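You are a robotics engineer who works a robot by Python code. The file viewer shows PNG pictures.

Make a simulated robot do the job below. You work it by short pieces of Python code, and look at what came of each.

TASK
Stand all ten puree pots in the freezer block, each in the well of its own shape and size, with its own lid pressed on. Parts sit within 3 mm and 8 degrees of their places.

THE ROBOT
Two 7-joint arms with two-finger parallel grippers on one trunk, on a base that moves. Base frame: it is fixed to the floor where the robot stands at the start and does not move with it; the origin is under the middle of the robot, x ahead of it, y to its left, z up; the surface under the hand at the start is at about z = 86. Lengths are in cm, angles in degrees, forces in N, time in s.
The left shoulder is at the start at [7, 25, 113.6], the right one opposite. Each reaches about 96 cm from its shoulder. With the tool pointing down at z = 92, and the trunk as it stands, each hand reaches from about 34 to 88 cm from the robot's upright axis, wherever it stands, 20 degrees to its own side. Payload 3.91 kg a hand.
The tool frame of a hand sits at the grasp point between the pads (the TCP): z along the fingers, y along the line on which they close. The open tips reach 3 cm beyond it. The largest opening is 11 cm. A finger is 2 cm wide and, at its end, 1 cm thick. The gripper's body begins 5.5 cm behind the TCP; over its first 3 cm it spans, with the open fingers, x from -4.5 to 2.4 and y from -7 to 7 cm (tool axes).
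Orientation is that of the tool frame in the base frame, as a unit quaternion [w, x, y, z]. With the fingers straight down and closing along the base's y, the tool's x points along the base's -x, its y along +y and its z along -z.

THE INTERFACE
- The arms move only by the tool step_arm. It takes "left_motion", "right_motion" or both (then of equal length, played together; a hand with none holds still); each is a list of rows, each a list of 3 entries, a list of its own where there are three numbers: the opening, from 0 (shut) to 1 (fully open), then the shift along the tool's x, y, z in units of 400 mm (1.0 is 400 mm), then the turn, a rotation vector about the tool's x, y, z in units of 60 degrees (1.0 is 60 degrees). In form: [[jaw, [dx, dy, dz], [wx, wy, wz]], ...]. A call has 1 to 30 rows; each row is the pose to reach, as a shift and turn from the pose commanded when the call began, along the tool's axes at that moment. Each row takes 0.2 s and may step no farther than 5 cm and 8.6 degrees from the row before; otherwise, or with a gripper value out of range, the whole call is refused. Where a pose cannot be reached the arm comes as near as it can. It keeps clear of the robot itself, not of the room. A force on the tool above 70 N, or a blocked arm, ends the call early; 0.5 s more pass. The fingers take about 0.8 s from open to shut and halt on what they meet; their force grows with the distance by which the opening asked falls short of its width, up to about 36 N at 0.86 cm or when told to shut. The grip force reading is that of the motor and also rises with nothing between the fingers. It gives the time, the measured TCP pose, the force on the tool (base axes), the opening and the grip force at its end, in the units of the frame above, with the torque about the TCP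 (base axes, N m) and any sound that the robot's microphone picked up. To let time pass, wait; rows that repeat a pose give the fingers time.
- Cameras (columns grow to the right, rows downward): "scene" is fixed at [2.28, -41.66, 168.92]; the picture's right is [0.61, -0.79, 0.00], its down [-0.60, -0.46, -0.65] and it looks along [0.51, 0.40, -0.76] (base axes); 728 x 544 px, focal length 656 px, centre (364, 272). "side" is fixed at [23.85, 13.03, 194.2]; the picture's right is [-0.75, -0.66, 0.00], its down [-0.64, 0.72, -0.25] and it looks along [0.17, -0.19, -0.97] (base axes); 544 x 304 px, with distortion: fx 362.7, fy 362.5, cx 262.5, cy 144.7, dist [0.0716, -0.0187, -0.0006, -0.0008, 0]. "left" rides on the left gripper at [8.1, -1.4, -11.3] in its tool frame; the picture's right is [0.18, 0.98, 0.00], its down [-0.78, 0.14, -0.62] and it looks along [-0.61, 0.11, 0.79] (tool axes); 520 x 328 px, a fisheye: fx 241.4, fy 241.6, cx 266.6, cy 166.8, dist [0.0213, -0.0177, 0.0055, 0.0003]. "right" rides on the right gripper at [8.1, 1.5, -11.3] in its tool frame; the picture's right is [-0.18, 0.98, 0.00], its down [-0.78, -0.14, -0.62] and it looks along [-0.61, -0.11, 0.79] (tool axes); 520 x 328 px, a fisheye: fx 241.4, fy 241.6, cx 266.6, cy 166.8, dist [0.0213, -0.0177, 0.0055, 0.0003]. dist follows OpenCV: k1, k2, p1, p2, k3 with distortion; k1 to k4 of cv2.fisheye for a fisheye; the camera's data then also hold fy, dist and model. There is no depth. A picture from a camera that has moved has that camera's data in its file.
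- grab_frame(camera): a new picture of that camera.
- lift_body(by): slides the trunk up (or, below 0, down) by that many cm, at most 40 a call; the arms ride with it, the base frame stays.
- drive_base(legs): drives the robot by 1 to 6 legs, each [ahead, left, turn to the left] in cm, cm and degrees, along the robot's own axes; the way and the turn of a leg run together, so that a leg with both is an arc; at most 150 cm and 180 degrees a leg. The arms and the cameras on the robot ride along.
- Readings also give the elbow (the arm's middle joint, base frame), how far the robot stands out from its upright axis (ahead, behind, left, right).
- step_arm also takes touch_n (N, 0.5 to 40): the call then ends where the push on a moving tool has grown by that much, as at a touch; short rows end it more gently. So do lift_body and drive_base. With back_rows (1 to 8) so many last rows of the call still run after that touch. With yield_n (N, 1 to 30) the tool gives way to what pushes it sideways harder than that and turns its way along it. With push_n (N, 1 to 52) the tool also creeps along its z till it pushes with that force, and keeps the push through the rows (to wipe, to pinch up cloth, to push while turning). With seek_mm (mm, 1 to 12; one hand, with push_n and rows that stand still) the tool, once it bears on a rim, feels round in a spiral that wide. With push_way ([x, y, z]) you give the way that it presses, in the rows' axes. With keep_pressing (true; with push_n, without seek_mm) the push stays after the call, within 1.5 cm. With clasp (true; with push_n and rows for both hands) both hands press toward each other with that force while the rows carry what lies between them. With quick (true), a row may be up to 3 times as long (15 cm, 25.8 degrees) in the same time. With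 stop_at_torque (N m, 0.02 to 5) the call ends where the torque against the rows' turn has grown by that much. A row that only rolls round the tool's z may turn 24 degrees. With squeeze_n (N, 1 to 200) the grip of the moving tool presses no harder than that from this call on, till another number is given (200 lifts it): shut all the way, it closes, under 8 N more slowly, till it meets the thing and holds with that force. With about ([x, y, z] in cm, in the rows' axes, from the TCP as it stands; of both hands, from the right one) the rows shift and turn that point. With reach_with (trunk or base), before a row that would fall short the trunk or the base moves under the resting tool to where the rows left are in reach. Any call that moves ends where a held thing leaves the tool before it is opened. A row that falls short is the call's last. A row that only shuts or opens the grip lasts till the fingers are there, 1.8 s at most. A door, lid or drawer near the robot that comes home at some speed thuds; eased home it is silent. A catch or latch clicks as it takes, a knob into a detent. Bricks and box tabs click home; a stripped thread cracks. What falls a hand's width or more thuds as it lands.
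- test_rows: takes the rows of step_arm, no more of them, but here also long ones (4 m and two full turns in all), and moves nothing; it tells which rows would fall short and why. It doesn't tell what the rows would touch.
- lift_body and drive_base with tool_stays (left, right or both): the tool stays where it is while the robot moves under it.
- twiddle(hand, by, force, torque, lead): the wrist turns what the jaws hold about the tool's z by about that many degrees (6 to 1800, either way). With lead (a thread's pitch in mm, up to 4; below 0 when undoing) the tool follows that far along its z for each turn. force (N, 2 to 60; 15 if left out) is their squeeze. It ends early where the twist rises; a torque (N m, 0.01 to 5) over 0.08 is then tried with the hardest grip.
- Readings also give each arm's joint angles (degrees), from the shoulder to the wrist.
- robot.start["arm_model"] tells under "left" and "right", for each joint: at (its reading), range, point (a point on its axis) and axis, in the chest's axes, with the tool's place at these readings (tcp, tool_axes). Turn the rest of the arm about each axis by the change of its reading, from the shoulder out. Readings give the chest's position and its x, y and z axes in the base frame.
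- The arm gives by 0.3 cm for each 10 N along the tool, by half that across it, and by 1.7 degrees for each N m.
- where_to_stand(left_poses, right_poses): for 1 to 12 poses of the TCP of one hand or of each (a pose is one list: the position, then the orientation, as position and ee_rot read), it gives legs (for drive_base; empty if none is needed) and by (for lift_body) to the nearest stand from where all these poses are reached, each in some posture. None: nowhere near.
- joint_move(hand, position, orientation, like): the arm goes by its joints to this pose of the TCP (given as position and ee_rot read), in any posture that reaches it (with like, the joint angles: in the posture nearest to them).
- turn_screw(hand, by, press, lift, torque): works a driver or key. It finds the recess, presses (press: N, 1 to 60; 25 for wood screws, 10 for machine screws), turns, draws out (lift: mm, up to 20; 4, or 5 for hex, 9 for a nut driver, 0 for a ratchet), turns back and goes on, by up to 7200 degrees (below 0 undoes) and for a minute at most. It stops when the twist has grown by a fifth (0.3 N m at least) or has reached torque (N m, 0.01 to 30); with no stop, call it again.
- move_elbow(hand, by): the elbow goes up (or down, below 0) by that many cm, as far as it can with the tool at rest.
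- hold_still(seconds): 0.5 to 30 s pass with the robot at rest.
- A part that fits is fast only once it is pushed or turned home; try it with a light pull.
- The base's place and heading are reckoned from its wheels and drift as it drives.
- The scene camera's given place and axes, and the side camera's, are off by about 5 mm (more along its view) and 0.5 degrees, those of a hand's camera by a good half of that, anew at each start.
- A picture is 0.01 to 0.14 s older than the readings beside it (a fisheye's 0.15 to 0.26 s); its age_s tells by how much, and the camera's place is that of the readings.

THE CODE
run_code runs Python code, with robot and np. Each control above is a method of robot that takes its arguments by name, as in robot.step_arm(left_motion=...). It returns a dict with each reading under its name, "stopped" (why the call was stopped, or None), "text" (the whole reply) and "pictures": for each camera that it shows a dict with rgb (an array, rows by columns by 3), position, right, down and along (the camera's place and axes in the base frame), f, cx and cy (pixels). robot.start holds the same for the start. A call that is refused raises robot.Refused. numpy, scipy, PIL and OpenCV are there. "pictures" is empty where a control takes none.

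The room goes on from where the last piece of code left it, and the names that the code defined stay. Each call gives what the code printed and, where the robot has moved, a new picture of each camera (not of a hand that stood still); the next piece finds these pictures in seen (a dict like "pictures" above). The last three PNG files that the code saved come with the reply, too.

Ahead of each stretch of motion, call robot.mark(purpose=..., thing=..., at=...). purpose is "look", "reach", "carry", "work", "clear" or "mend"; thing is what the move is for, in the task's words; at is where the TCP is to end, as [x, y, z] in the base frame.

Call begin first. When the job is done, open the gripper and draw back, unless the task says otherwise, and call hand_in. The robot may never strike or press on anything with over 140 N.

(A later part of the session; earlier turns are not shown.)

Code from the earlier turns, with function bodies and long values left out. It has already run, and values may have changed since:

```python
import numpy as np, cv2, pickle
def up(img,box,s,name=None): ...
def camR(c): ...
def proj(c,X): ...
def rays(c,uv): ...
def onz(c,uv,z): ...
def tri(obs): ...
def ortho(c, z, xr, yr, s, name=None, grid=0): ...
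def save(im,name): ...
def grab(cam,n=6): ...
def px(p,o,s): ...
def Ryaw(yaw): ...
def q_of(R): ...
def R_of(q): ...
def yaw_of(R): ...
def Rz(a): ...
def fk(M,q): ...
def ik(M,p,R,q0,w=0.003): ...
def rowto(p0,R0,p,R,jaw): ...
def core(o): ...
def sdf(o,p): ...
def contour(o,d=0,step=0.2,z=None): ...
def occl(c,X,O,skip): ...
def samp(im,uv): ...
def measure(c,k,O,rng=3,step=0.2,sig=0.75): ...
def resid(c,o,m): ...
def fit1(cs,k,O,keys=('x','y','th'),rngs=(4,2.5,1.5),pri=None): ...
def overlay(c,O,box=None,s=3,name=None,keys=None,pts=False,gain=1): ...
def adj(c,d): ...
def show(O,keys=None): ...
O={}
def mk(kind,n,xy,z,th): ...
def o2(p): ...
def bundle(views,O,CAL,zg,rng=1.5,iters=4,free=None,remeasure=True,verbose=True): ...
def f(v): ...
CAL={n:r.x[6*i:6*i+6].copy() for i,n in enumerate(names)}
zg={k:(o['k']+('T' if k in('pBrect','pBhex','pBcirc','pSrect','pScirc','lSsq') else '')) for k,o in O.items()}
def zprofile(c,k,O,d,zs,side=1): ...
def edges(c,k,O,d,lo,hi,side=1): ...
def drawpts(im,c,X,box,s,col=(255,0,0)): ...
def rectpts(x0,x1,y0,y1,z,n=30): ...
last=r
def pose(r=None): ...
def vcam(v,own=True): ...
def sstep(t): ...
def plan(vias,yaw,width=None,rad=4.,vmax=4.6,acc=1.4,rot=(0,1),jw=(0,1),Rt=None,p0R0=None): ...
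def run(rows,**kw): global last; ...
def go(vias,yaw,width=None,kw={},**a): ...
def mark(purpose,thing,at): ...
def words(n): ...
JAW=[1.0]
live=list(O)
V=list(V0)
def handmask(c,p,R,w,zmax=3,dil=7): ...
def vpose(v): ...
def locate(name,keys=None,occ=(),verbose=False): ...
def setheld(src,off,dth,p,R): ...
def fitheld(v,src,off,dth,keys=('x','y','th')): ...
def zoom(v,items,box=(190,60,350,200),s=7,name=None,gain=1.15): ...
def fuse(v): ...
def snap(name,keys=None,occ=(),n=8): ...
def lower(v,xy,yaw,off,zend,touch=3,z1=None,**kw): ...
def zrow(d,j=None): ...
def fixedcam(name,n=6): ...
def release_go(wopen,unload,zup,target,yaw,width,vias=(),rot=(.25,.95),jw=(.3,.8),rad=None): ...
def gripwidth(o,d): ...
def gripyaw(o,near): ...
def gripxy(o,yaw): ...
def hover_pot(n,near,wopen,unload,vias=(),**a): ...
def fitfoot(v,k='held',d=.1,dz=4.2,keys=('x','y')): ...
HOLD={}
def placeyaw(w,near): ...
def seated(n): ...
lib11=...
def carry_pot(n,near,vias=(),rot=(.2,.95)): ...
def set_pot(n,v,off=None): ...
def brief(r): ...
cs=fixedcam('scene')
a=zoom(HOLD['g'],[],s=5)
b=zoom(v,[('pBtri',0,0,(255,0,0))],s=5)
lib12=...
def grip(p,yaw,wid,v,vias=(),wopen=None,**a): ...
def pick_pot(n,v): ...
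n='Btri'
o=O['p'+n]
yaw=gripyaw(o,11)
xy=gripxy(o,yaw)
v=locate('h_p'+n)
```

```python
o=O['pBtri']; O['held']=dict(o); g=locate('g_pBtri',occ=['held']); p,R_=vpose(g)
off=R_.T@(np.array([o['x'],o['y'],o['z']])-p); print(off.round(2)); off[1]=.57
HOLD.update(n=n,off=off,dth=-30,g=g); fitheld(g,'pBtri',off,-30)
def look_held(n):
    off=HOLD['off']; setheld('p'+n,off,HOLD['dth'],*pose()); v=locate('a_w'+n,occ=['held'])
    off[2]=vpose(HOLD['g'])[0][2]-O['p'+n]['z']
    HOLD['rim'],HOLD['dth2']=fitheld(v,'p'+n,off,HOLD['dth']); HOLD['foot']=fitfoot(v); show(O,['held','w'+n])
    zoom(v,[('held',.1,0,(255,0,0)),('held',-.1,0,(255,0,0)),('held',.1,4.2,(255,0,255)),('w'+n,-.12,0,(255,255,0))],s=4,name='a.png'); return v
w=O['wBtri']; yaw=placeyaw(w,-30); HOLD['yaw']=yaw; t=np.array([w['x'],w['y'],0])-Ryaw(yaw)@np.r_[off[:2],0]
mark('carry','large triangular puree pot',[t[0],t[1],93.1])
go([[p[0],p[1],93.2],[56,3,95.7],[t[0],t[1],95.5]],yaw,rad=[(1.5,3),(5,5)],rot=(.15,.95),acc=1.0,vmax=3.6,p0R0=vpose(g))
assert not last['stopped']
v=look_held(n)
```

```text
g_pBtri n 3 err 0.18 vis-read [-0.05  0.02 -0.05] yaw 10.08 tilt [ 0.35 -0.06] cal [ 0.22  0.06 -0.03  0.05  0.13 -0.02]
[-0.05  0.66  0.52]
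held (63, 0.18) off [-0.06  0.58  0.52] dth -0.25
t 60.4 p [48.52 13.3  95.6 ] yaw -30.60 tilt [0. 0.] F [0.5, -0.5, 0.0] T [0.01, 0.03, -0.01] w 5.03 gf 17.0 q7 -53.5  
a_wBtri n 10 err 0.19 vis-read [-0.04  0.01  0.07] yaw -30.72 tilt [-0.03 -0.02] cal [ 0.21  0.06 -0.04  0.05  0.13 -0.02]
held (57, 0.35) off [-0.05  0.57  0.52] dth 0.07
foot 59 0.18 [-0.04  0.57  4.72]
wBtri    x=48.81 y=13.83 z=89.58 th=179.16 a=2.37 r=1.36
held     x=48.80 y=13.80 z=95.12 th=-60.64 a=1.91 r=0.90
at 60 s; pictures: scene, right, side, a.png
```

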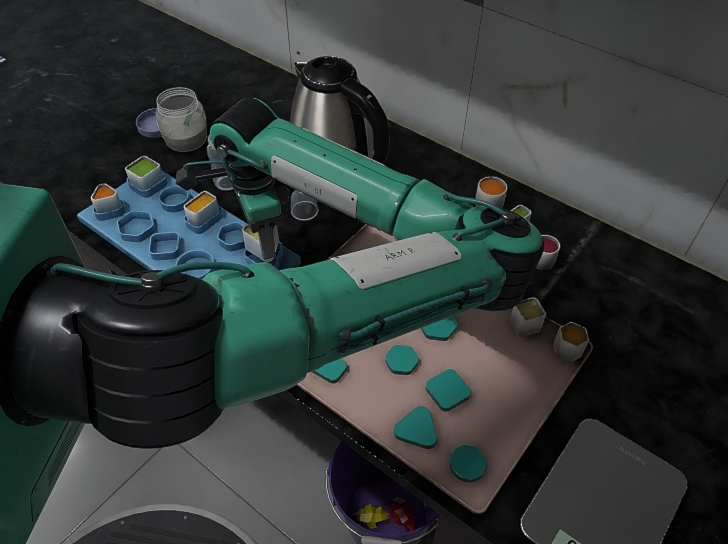

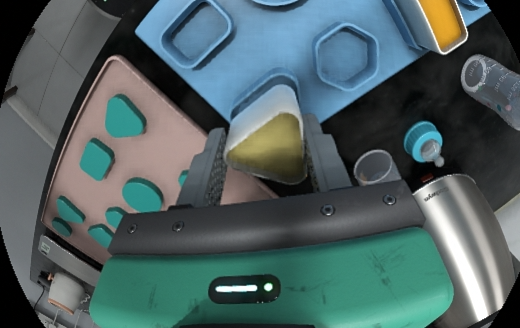

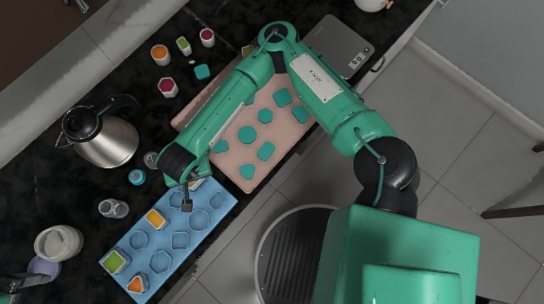

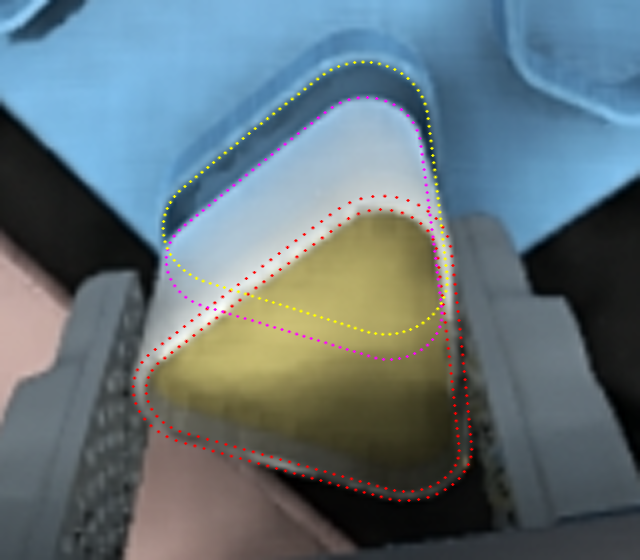

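```python
set_pot('Btri',v)
v=hover_pot('Scirc',-15,6.0,0)
```

```text
t 62.6 p [48.38 13.33 92.91] yaw -30.60 tilt [0. 0.] F [-0.7, -0.2, -0.7] T [-0.02, 0.01, -0.01] w 5.03 gf 17.3 q7 -54.2 stopped in row 9 (right hand): the force on the tool changed by as much as was asked; the  
above seat by -0.05
t 66.7 p [ 78.06 -22.32  94.72] yaw -15.29 tilt [-0.03 -0.23] F [-0.8, 0.2, -1.1] T [-0.03, -0.01, -0.02] w 6.02 gf 0.0 q7 -137.6  
h_pScirc n 6 err 0.16 vis-read [-0.07  0.06 -0.06] yaw -15.24 tilt [-0.19 -0.17] cal [ 0.21  0.05 -0.04  0.04  0.13 -0.03]
pScirc   x=78.08 y=-22.05 z=90.32 th=0.00 a=2.02 r=0.00
at 67 s; pictures: scene, right, side, a.png
```

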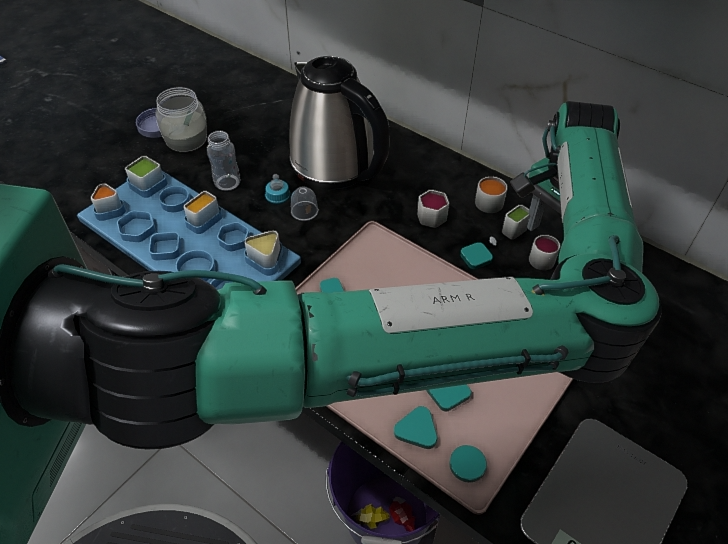

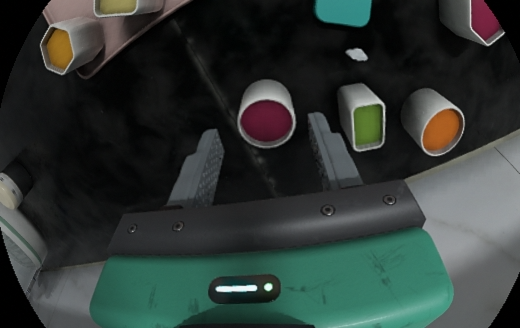

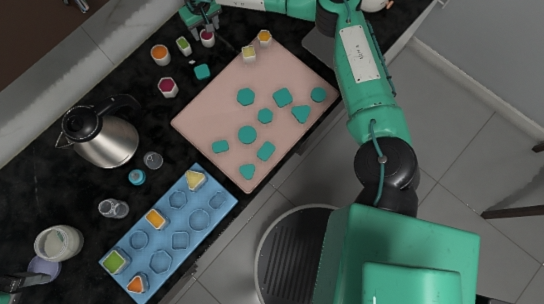

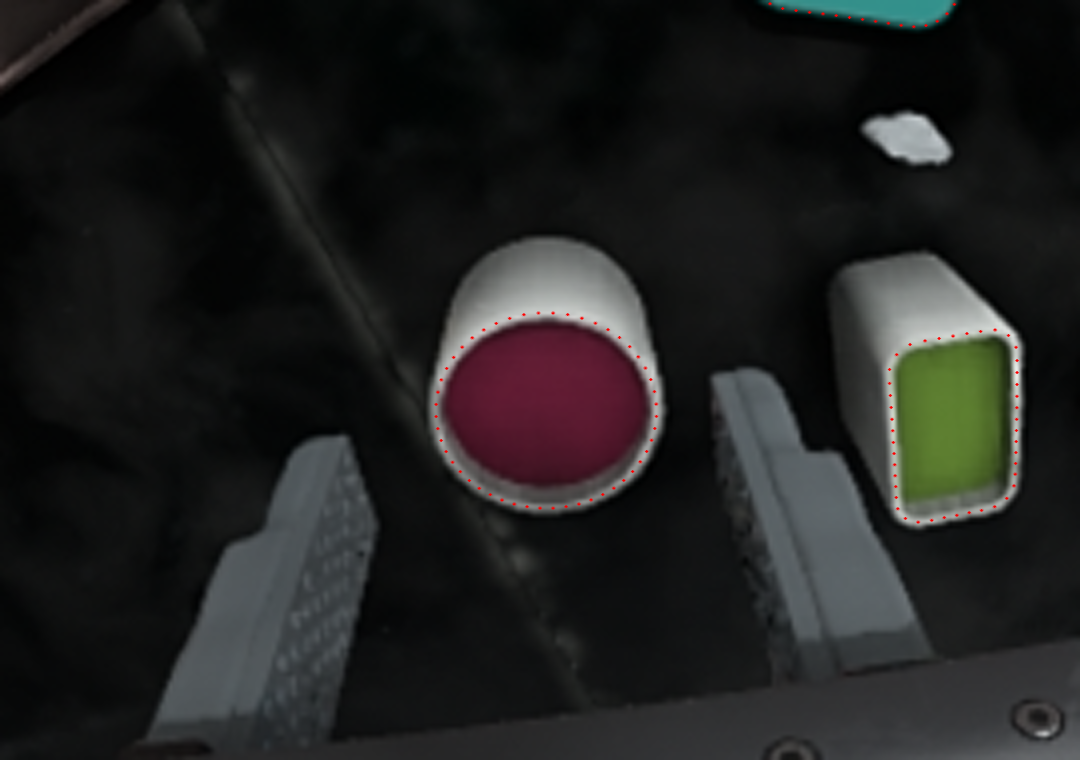

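```python
def carry_pot(n,near,vias=(),rot=(.2,.95),zc=98.9,z0=94.0,zh=95.7,rad=None):
    w=O['w'+n]; yaw=placeyaw(w,near); off=HOLD['off']; t=np.array([w['x'],w['y'],0])-Ryaw(yaw)@np.r_[off[:2],0]; p,_=vpose(HOLD['g']); HOLD['yaw']=yaw
    mark('carry',words(n)+' puree pot',[t[0],t[1],93.2])
    end=([[t[0],t[1],zc]] if zc else [])+[[t[0],t[1],zh]]
    go([[p[0],p[1],z0]]+list(vias)+end,yaw,rad=rad or [(1.8,3)]+[(8,8)]*len(vias)+[(3,2.5)],rot=rot,acc=1.1,vmax=4.4,p0R0=vpose(HOLD['g']))
    assert not last['stopped']
    return look_held(n)
pick_pot('Scirc',v)
v=carry_pot('Scirc',-30,vias=[[55,6,98.9]])
```

```text
t 69.0 p [ 77.98 -21.9   91.22] yaw -15.40 tilt [0.02 0.11] F [-0.6, -0.2, -0.1] T [-0.01, 0.0, -0.02] w 4.2 gf 16.2 q7 -137.8  
expected width 4.24
g_pScirc n 4 err 0.18 vis-read [-0.03 -0.06 -0.12] yaw -15.33 tilt [-0.04  0.08] cal [ 0.21  0.05 -0.04  0.02  0.14 -0.04]
move error [-0.08  0.15  0.03] off by map [-0.13 -0.04  0.81]
held (53, 0.18) off [-0.13  0.06  0.81] dth 0.00
t 70.3 p [ 72.9  -15.88  95.28] yaw -15.40 tilt [0.24 0.08] F [0.6, 0.8, -0.7] T [0.01, -0.03, -0.01] w 3.78 gf 0.0 q7 -124.1 stopped in row 5 (right hand): the held thing left the tool; the commanded pose is now the 
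Traceback (most recent call last):
  File "code41", line 10, in <module>
    v=carry_pot('Scirc',-30,vias=[[55,6,98.9]])
  File "code41", line 7, in carry_pot
    assert not last['stopped']
           ^^^^^^^^^^^^^^^^^^^
AssertionError
at 70 s; pictures: scene, right, side
```

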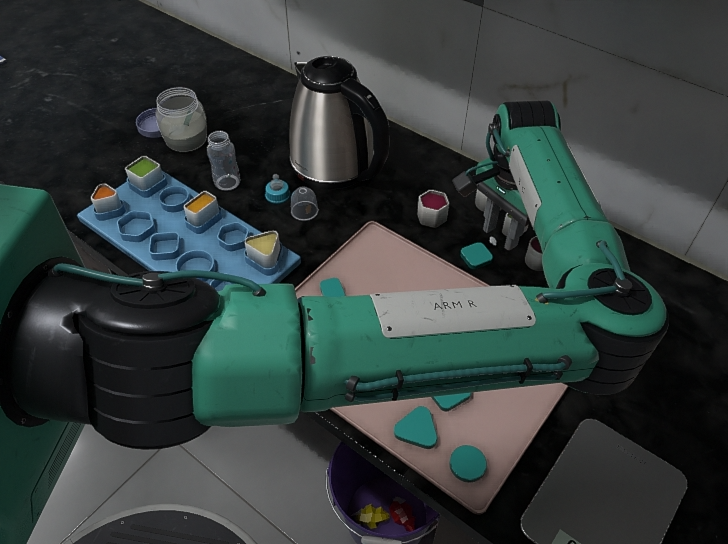

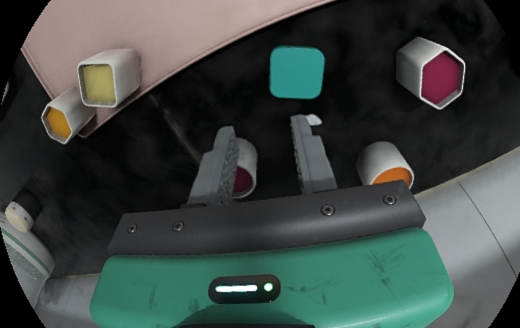

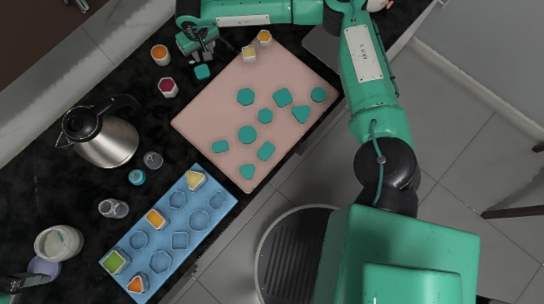

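```python
lib13=r'''
def retire(k):
    i=0
    while k+str(i) in O: i+=1
    k0=k+str(i); O[k0]=dict(O[k]); zg[k0]=zg[k] if zg[k]!=k else k0
    for vv in V:
        if k in vv['ms']: vv['ms'][k0]=vv['ms'].pop(k)
        vv['keys']=[k0 if e==k else e for e in vv['keys']]
'''
open('lib.py','a').write(lib13); exec(lib13)
retire('pScirc')
v=locate('m_pScirc',occ=['pScirc']); cs=fixedcam('scene')
o=O['pScirc']; o['x']-=.4; o['y']+=.6
a=zoom(v,[('pScirc',0,0,(255,0,0)),('pScirc',.1,4.2,(255,0,255))],(190,100,350,220),s=5)
b=overlay(cs,O,(500,215,575,290),8,keys=['pScirc'],gain=1.3); save(np.hstack([a,b]),'a.png')
```

```text
m_pScirc n 3 err 0.36 vis-read [0.02 0.   0.03] yaw -15.47 tilt [0.29 0.05] cal [ 0.21  0.06 -0.04  0.02  0.14 -0.03]
at 70 s; pictures: a.png
```

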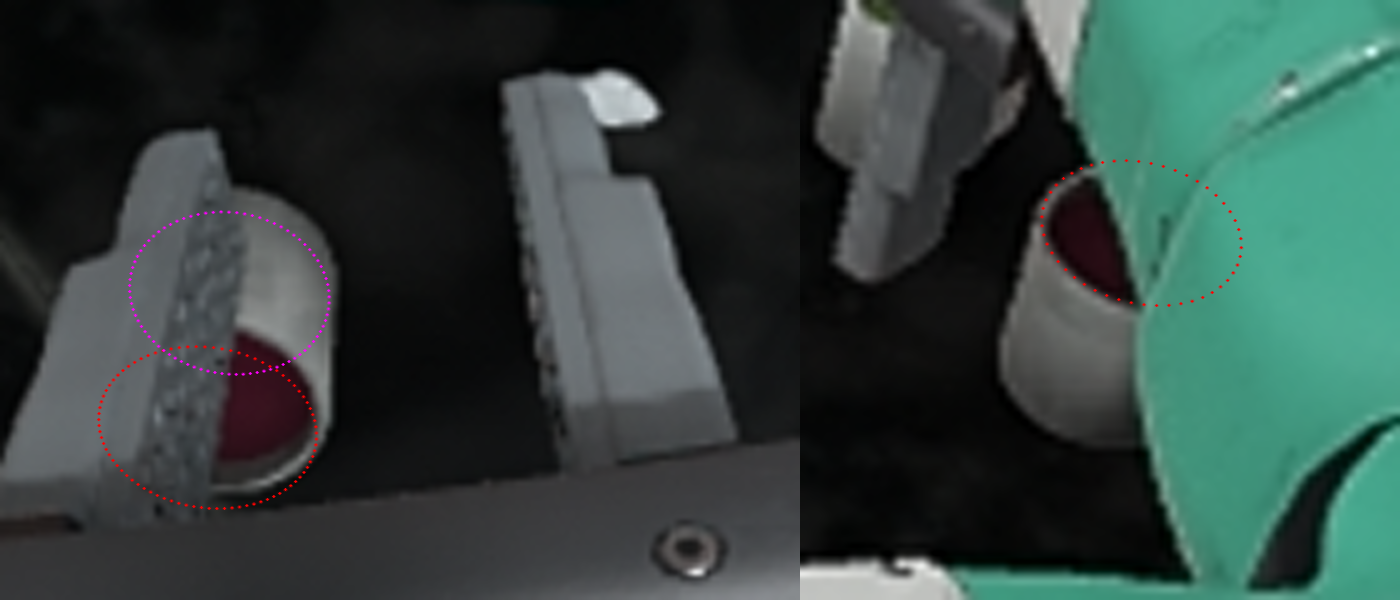

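```python
o['x']-=.6; o['y']+=.15
print(fit1([vcam(v)],'pScirc',{'pScirc':o},rngs=(3,2,1.5))); show(O,['pScirc']); live.append('pScirc')
def pick_pot(n,v):
    o=O['p'+n]; yaw=gripyaw(o,yaw_of(v['R'])); xy=gripxy(o,yaw)-.06*Ryaw(yaw)[:2,1]; oy=(np.array([o['x'],o['y']])-xy)@Ryaw(yaw)[:2,1]; tgt=np.r_[xy,o['z']+.75]
    grip(tgt,yaw,0,v); print('expected width %.2f'%gripwidth(o,.1))
    assert abs(last['right_grip_width']-gripwidth(o,.1))<.3 and not last['stopped'] and last['right_finger_force']>9
    live.remove('p'+n); O['held']=dict(o); g=locate('g_p'+n,occ=['held']); p,R=vpose(g)
    off=R.T@(np.array([o['x'],o['y'],o['z']])-p); print('move error',(p-tgt).round(2),'off by map',off.round(2)); off[1]=oy
    HOLD.update(n=n,off=off,dth=o['th']-yaw,g=g); fitheld(g,'p'+n,off,HOLD['dth'])
n='Scirc'; xy=[o['x'],o['y']]
mark('mend','small round puree pot',[*xy,o['z']+.8])
go([[*xy,o['z']+4.5]],-15,gripwidth(o,.1)+1.8,jw=(0,.5),p0R0=vpose(v))
v=locate('h_p'+n); show(O,['p'+n]); assert 'pScirc' in v['ms'] and len(v['ms']['pScirc']['g'])>40
pick_pot(n,v)
v=carry_pot('Scirc',-30,vias=[[55,6,98.9]])
```

```text
(21, 0.19)
pScirc   x=77.25 y=-21.06 z=90.34 th=0.00 a=2.02 r=0.00
t 71.7 p [ 77.42 -21.21  94.79] yaw -14.82 tilt [ 0.1  -0.13] F [-0.6, 0.1, -0.2] T [0.01, -0.02, 0.01] w 6.05 gf 0.1 q7 -135.7  
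h_pScirc n 6 err 0.16 vis-read [-0.22  0.12 -0.14] yaw -14.83 tilt [-0.1  -0.03] cal [ 0.2   0.05 -0.05  0.01  0.14 -0.05]
pScirc   x=77.25 y=-21.06 z=90.34 th=0.00 a=2.02 r=0.00
Traceback (most recent call last):
  File "code43", line 14, in <module>
    v=locate('h_p'+n); show(O,['p'+n]); assert 'pScirc' in v['ms'] and len(v['ms']['pScirc']['g'])>40
                                               ^^^^^^^^^^^^^^^^^^^^^^^^^^^^^^^^^^^^^^^^^^^^^^^^^^^^^^
AssertionError
at 72 s; pictures: scene, right, side
```

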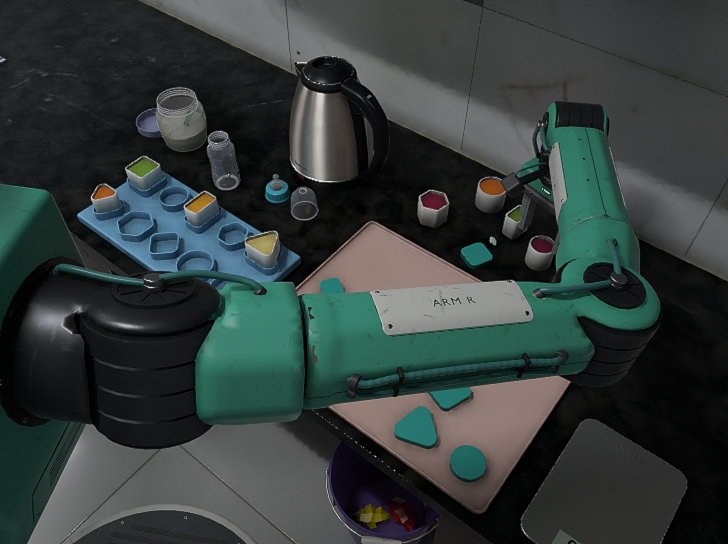

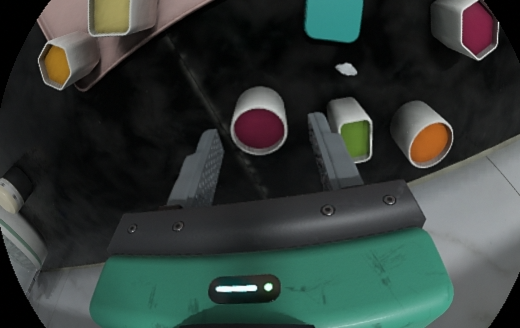

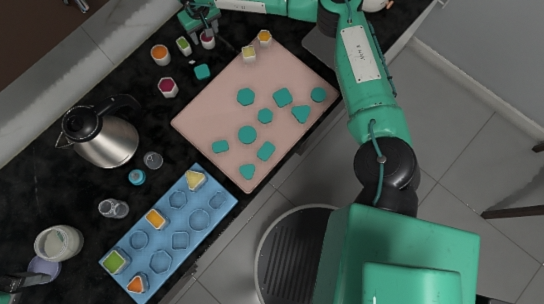

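```python
c2=grab('right',4); print('change since snap',np.abs(c2['rgb']-v['raw']['rgb']).mean(),v['raw']['sd'],V[-2]['raw']['sd'],c2['age_s'],c2['position'],v['p_cam'],v['p_read'],vpose(v)[0])
q=onz(vcam(v),np.array([259.,131.5]),o['z']); o.update(x=q[0],y=q[1])
print(fit1([vcam(v)],'pScirc',{'pScirc':o},rngs=(4,2,1.5))); show(O,['pScirc','pScirc0'])
cs=fixedcam('scene')
a=overlay(vcam(v),O,(200,0,520,200),3,keys=live); b=overlay(cs,O,(500,215,575,290),8,keys=['pScirc'],gain=1.3); save(np.hstack([a,b]),'a.png')
overlay(vcam(V[-2]),O,(0,0,520,220),3,'b.png',keys=live);
```

```text
change since snap 2.3382711 2.1892409324645996 2.5654563903808594 0.224 [ 69.9  -17.43 106.17] [ 77.39942703 -20.97695999  94.9165308 ] [ 77.42 -21.21  94.79] [ 77.18824394 -20.97503197  94.71387106]
(63, 0.17)
pScirc   x=77.61 y=-21.56 z=90.34 th=0.00 a=2.02 r=0.00
pScirc0  x=78.14 y=-22.06 z=90.34 th=0.00 a=2.02 r=0.00
at 72 s; pictures: a.png, b.png
```

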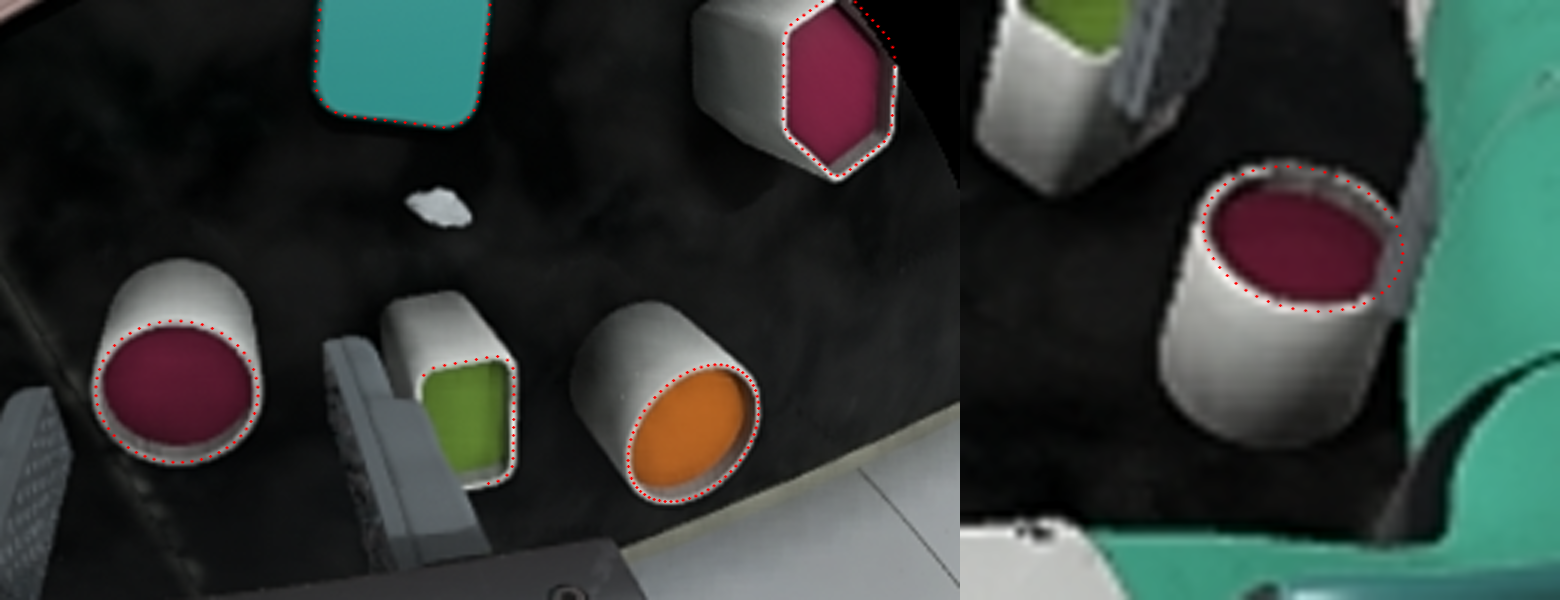

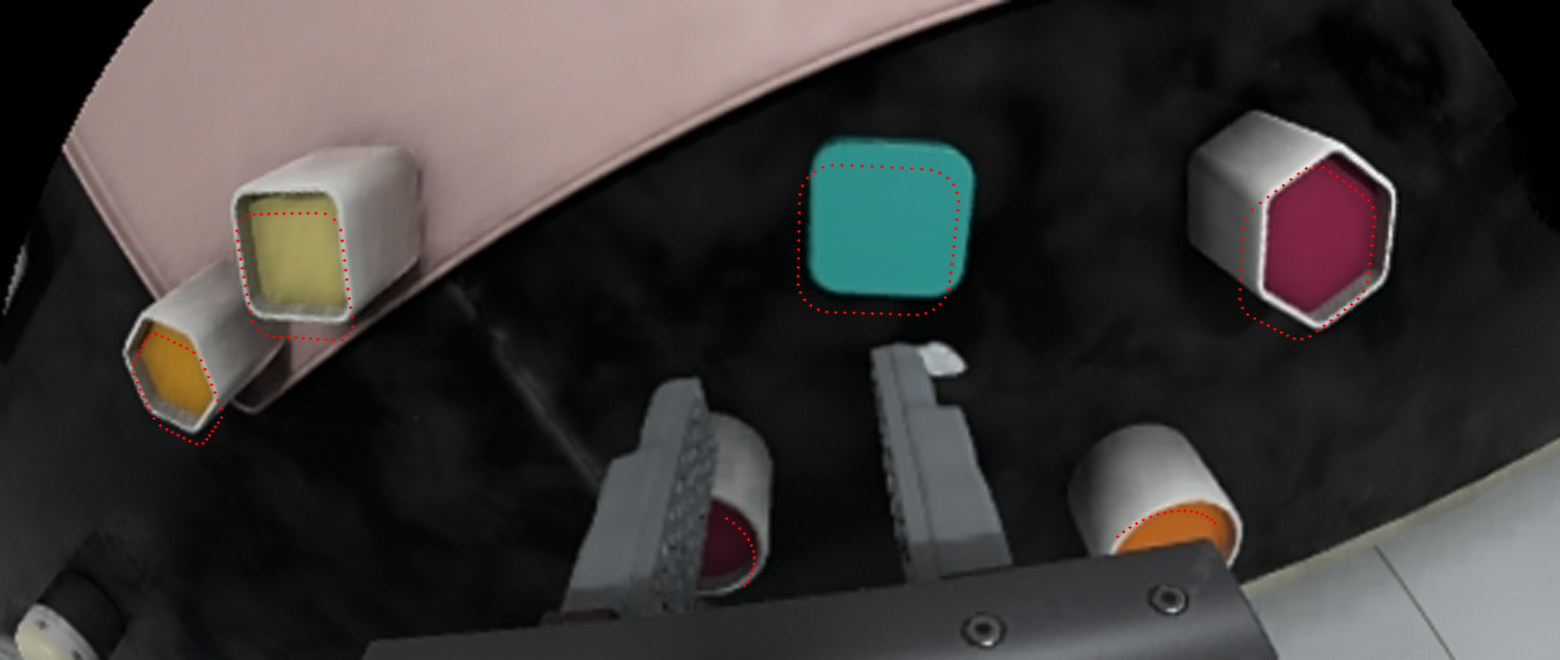

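```python
del V[-2]; v.pop('ms'); v['sig']=(.15,.15); bundle(V,O,CAL,zg,1.5,remeasure=False,verbose=False)
_plan=plan
def plan(*a,**k):
    rows,Q=_plan(*a,**k); e=rows[-1]; b=rows[-2]
    mid=[e[0]]+[[.1*x+.9*y for x,y in zip(b[i],e[i])] for i in(1,2)]
    return rows[:-1]+[mid,e],Q
def grip(p,yaw,wid,v,p0R0=None):
    rows,Q=plan([p],yaw,acc=1.0,p0R0=p0R0 or vpose(v)); rows.append([wid/11]+rows[-1][1:])
    return run(rows)
vv=dict(v,d=v['d']*.4)
pick_pot('Scirc',vv)
v=carry_pot('Scirc',-30,vias=[[55,6,98.9]])
```

```text
t 73.7 p [ 77.51 -21.73  91.09] yaw -14.82 tilt [-0.11  0.01] F [0.5, 0.6, 0.4] T [0.01, 0.0, 0.03] w 4.16 gf 35.6 q7 -137.4  
expected width 4.24
g_pScirc n 5 err 0.17 vis-read [-0.01  0.06 -0.06] yaw -14.82 tilt [-0.15  0.01] cal [ 0.21  0.05 -0.04  0.01  0.14 -0.04]
move error [-0.03 -0.04 -0.07] off by map [-0.03  0.1   0.67]
held (50, 0.27) off [-0.06  0.06  0.67] dth 0.00
t 78.9 p [49.07 35.98 95.69] yaw -29.80 tilt [0.36 0.02] F [1.1, -0.5, -0.8] T [-0.01, 0.04, -0.02] w 4.16 gf 36.0 q7 -55.1  
a_wScirc n 17 err 0.18 vis-read [-0.04  0.12  0.01] yaw -29.83 tilt [0.31 0.03] cal [ 0.2   0.05 -0.06  0.    0.14 -0.04]
held (49, 0.18) off [-0.05  0.05  0.65] dth 0.00
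foot 53 0.36 [-0.05  0.04  4.85]
wScirc   x=49.12 y=35.96 z=89.61 th=-0.70 a=2.48 r=0.42
held     x=49.13 y=36.13 z=95.08 th=-15.01 a=2.02 r=0.00
at 79 s; pictures: scene, right, side, a.png
```

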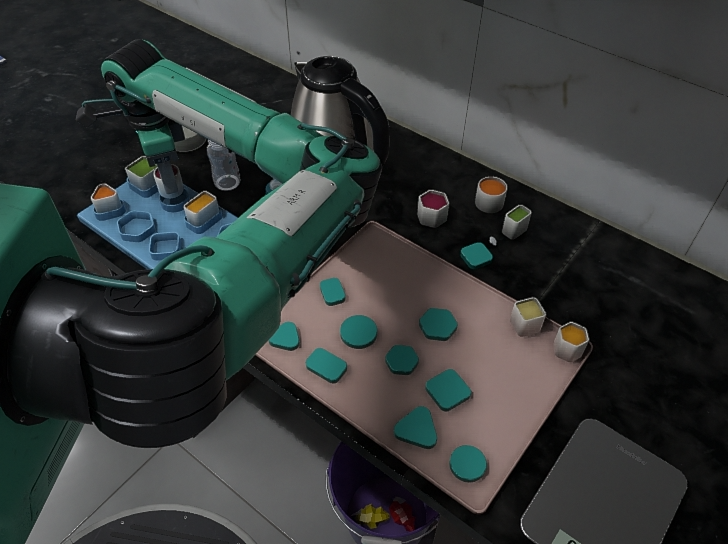

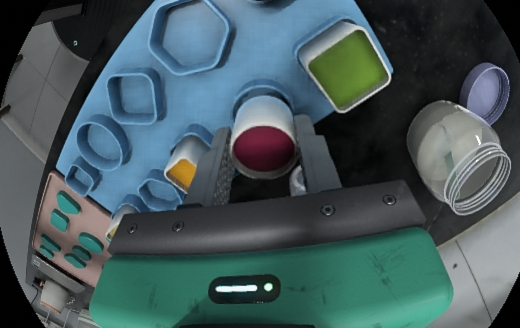

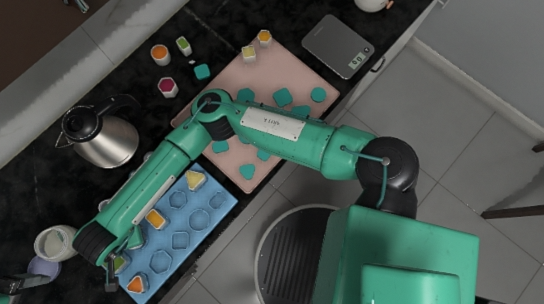

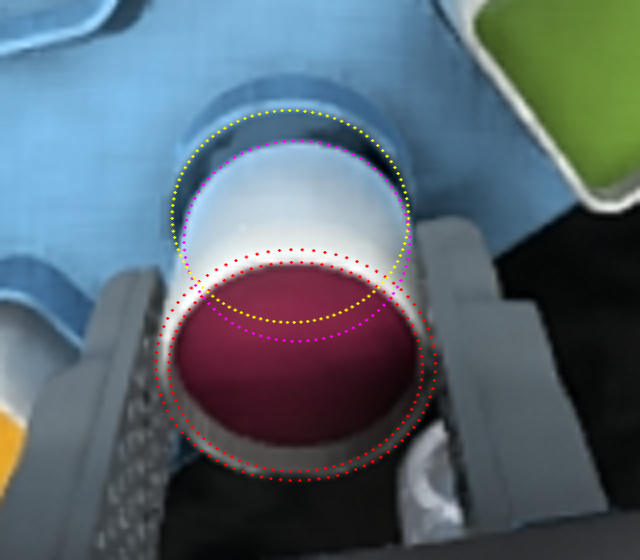

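```python
set_pot('Scirc',v)
v=hover_pot('Shex',-23,5.1,0)
```

```text
t 81.2 p [49.05 35.9  93.02] yaw -30.27 tilt [-0.25 -0.05] F [-0.4, 2.0, 0.5] T [0.04, 0.05, 0.02] w 4.16 gf 36.1 q7 -55.5 stopped in row 9 (right hand): the force on the tool changed by as much as was asked; the  
above seat by -0.09
t 86.9 p [ 64.14 -33.49  95.26] yaw -24.24 tilt [0. 0.] F [-0.6, 0.0, 0.1] T [0.01, -0.01, 0.0] w 5.67 gf 0.2 q7 -128.6  
h_pShex n 5 err 0.18 vis-read [-0.02 -0.12 -0.06] yaw -24.24 tilt [ 0.03 -0.01] cal [ 0.2   0.06 -0.05 -0.    0.13 -0.05]
pShex    x=63.98 y=-33.48 z=90.79 th=6.23 a=1.90 r=0.67
at 87 s; pictures: scene, right, side, a.png
```

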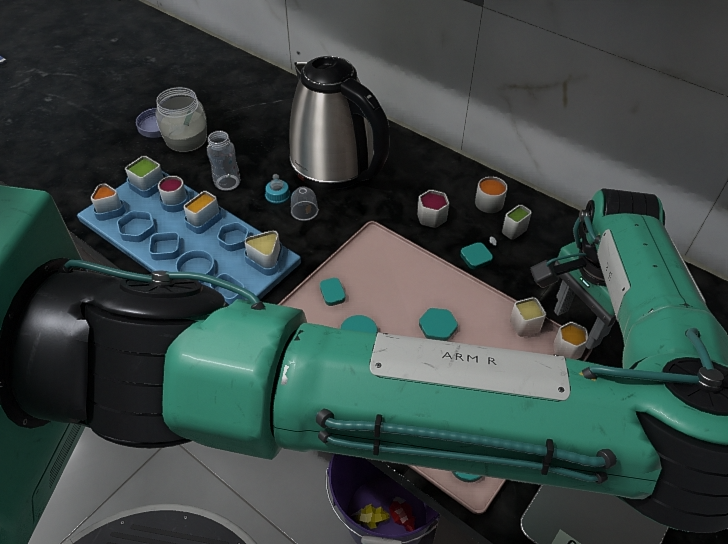

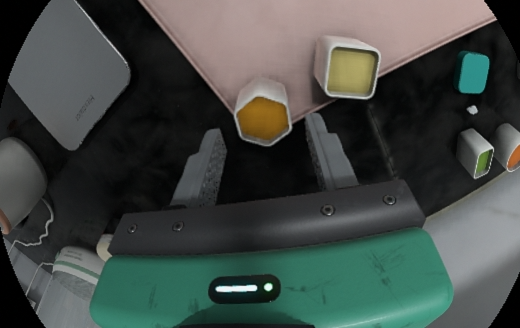

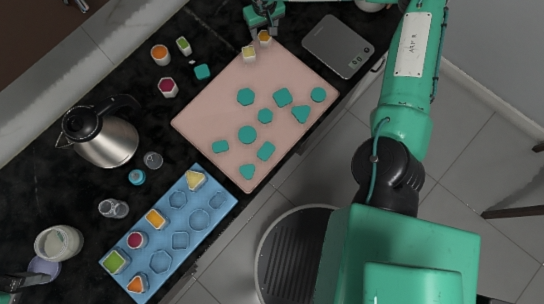

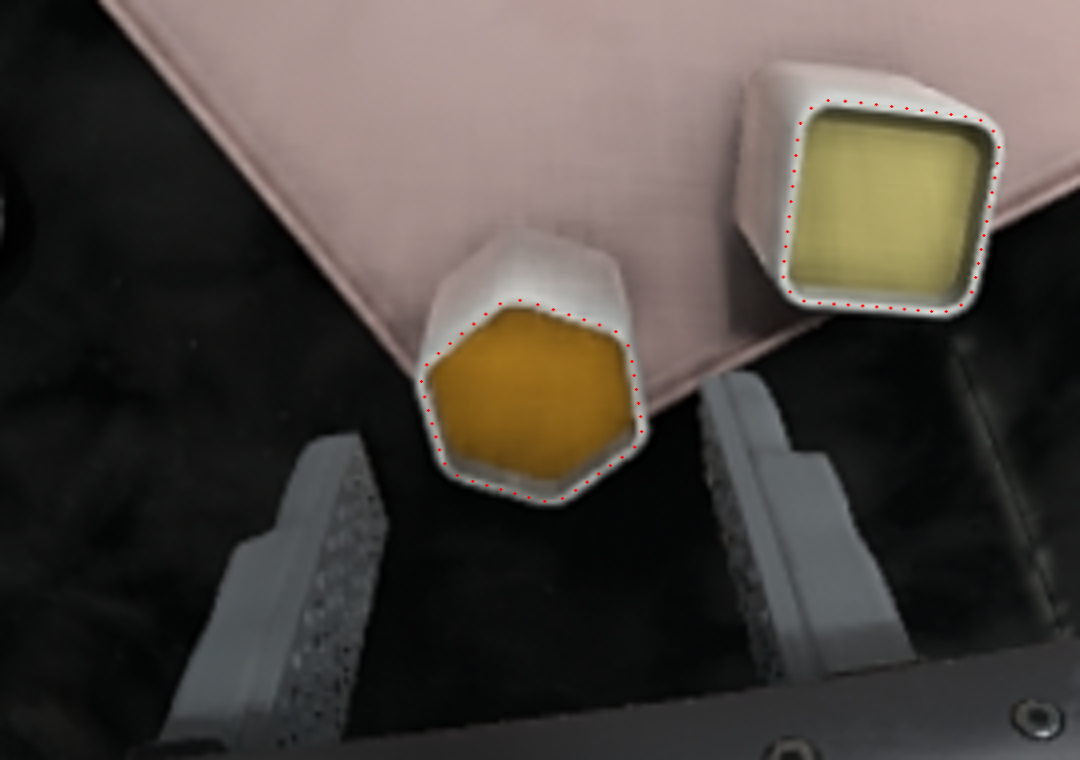

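```python
def fclear(xy,yaw,w,ks,th=1.3,d=.1):
    Q=np.vstack([rectpts(-1,1,s*w/2,s*(w/2+th),0,8) for s in(-1,1)])@Ryaw(yaw).T+np.r_[xy[:2],0]
    return min((round(float(sdf(O[k],Q).min()-d),2),k) for k in ks)
print(fclear([63.98,-33.48],-23.8,5.7,['pSsq']),fclear([48.9,21.2],-30.8,4.9,['sBrect','sBtri']))
pick_pot('Shex',v)
v=carry_pot('Shex',-30,z0=97.6)
```

```text
(0.72, 'pSsq') (0.88, 'sBtri')
t 88.9 p [ 63.91 -33.49  91.58] yaw -23.65 tilt [-0.07  0.25] F [-0.3, 0.0, 1.7] T [0.0, -0.04, 0.01] w 3.97 gf 36.2 q7 -129.0  
expected width 4.00
g_pShex n 3 err 0.19 vis-read [-0.01  0.15 -0.  ] yaw -23.66 tilt [-0.06  0.28] cal [ 0.2   0.05 -0.06  0.    0.12 -0.05]
move error [-0.04  0.18  0.02] off by map [-0.12 -0.12  0.78]
held (48, 0.37) off [-0.12  0.07  0.78] dth 0.46
t 94.1 p [48.62 21.   95.56] yaw -30.63 tilt [0.03 0.11] F [0.7, 0.7, 0.1] T [-0.02, -0.01, 0.0] w 3.97 gf 36.3 q7 -51.9  
a_wShex n 14 err 0.18 vis-read [-0.04  0.07 -0.02] yaw -30.68 tilt [-0.01  0.  ] cal [ 0.19  0.05 -0.06 -0.    0.13 -0.05]
held (47, 0.35) off [-0.12  0.04  0.78] dth 0.81
foot 49 0.18 [-0.13  0.02  4.98]
wShex    x=48.90 y=21.18 z=89.61 th=-0.92 a=2.36 r=1.10
held     x=48.63 y=21.06 z=94.79 th=0.12 a=1.90 r=0.67
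at 94 s; pictures: scene, right, side, a.png
```

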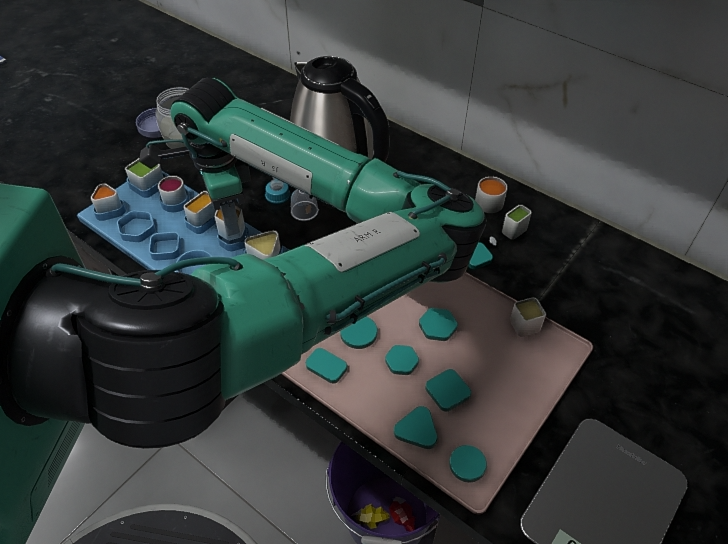

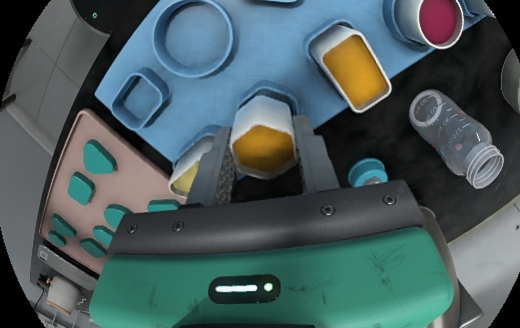

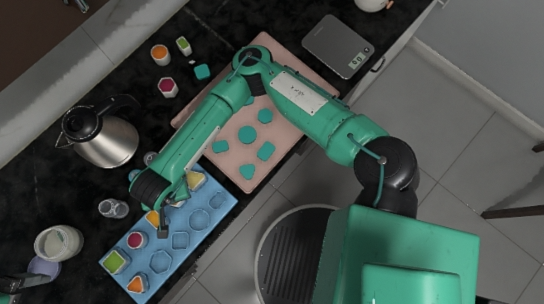

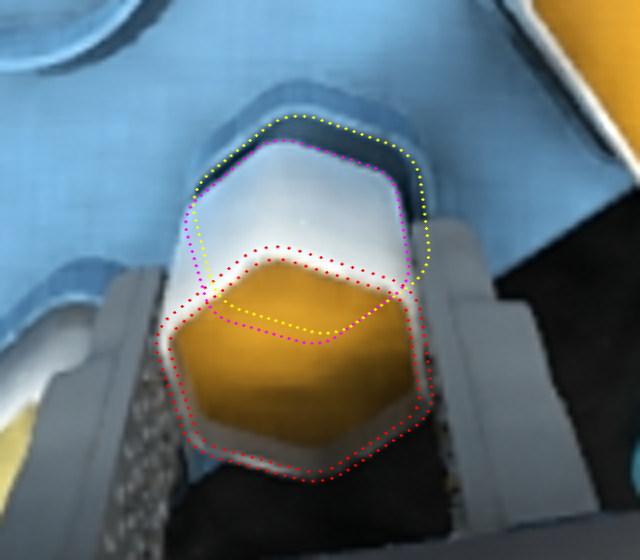

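```python
HOLD['yaw']=-31.1
set_pot('Shex',v)
v=hover_pot('Bhex',-12,4.8,0,vias=[[66,-1,97.3]],rad=[(1.5,5),(8,4),(4,2)])
```

```text
t 96.0 p [48.85 21.13 93.16] yaw -30.63 tilt [0.03 0.11] F [-0.5, 0.3, 0.0] T [0.02, 0.02, 0.05] w 3.97 gf 35.6 q7 -52.9 stopped in row 7 (right hand): the force on the tool changed by as much as was asked; the  
above seat by -0.08
t 100.5 p [75.23 -1.58 95.1 ] yaw -12.97 tilt [ 0.21 -0.14] F [0.8, 0.4, -0.4] T [-0.01, 0.04, -0.01] w 6.59 gf 0.0 q7 -117.8  
h_pBhex n 3 err 0.16 vis-read [-0.02 -0.09 -0.03] yaw -13.04 tilt [ 0.15 -0.26] cal [ 0.19  0.05 -0.06  0.    0.13 -0.05]
pBhex    x=75.51 y=-1.54 z=90.36 th=17.20 a=2.32 r=0.66
at 100 s; pictures: scene, right, side, a.png
```

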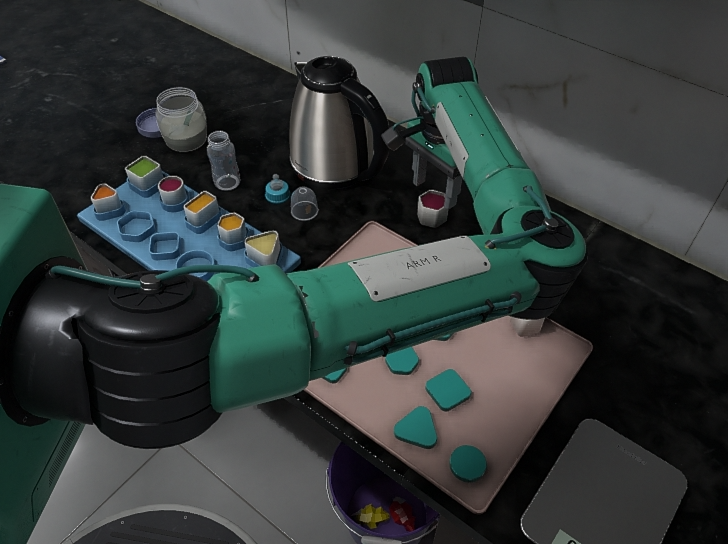

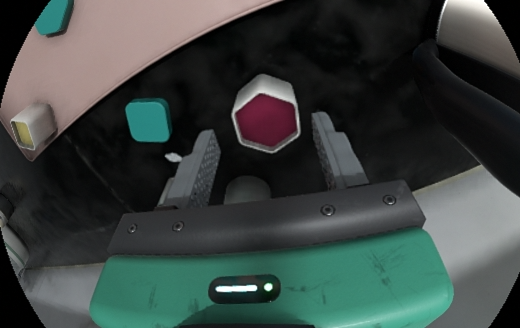

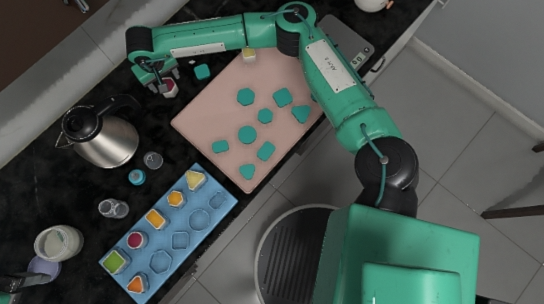

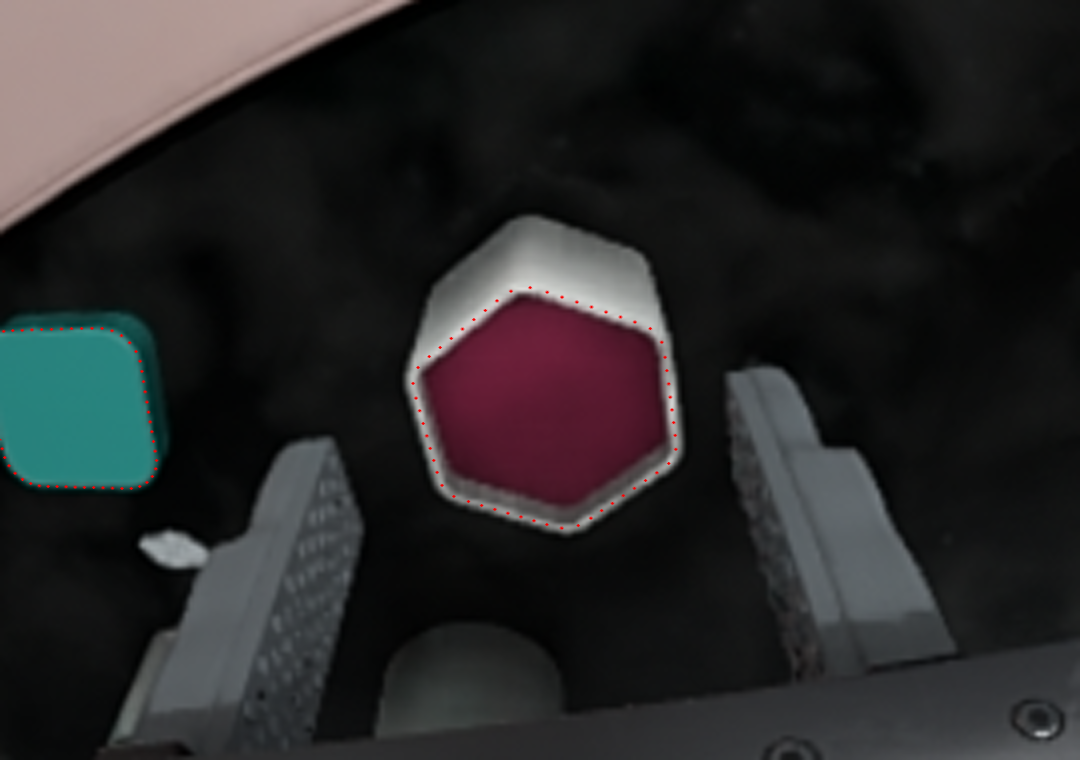

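```python
print(fclear([40.6,36.1],-.8,5.7,['sStri','sScirc']))
pick_pot('Bhex',v)
v=carry_pot('Bhex',0,vias=[[63,-.5,98.6]],rad=[(1.8,3),(5,8),(3,2.5)],rot=(.3,.95))
```

```text
(1.1, 'sStri')
t 102.4 p [75.42 -1.49 90.98] yaw -12.52 tilt [-0.47 -0.06] F [0.4, 0.4, 0.1] T [-0.02, 0.02, -0.01] w 4.82 gf 35.9 q7 -119.7  
expected width 4.85
g_pBhex n 1 err 0.16 vis-read [-0.02 -0.   -0.02] yaw -12.53 tilt [-0.35 -0.06] cal [ 0.19  0.05 -0.06  0.    0.13 -0.05]
move error [-0.05  0.05 -0.06] off by map [-0.07  0.02  0.68]
held (57, 0.17) off [-0.1   0.02  0.68] dth -0.44
t 107.2 p [40.31 35.85 95.49] yaw -0.92 tilt [0.12 0.11] F [-0.6, -0.2, -0.8] T [-0.06, 0.01, 0.02] w 4.82 gf 35.8 q7 -71.4  
a_wBhex n 17 err 0.19 vis-read [0.11 0.06 0.03] yaw -0.96 tilt [0.17 0.19] cal [ 0.18  0.06 -0.06  0.    0.14 -0.06]
held (48, 0.19) off [-0.12  0.02  0.68] dth -0.64
foot 55 0.18 [-0.1   0.01  4.88]
wBhex    x=40.54 y=36.06 z=89.61 th=29.23 a=2.79 r=1.12
held     x=40.59 y=35.98 z=94.94 th=28.40 a=2.32 r=0.66
at 107 s; pictures: scene, right, side, a.png
```

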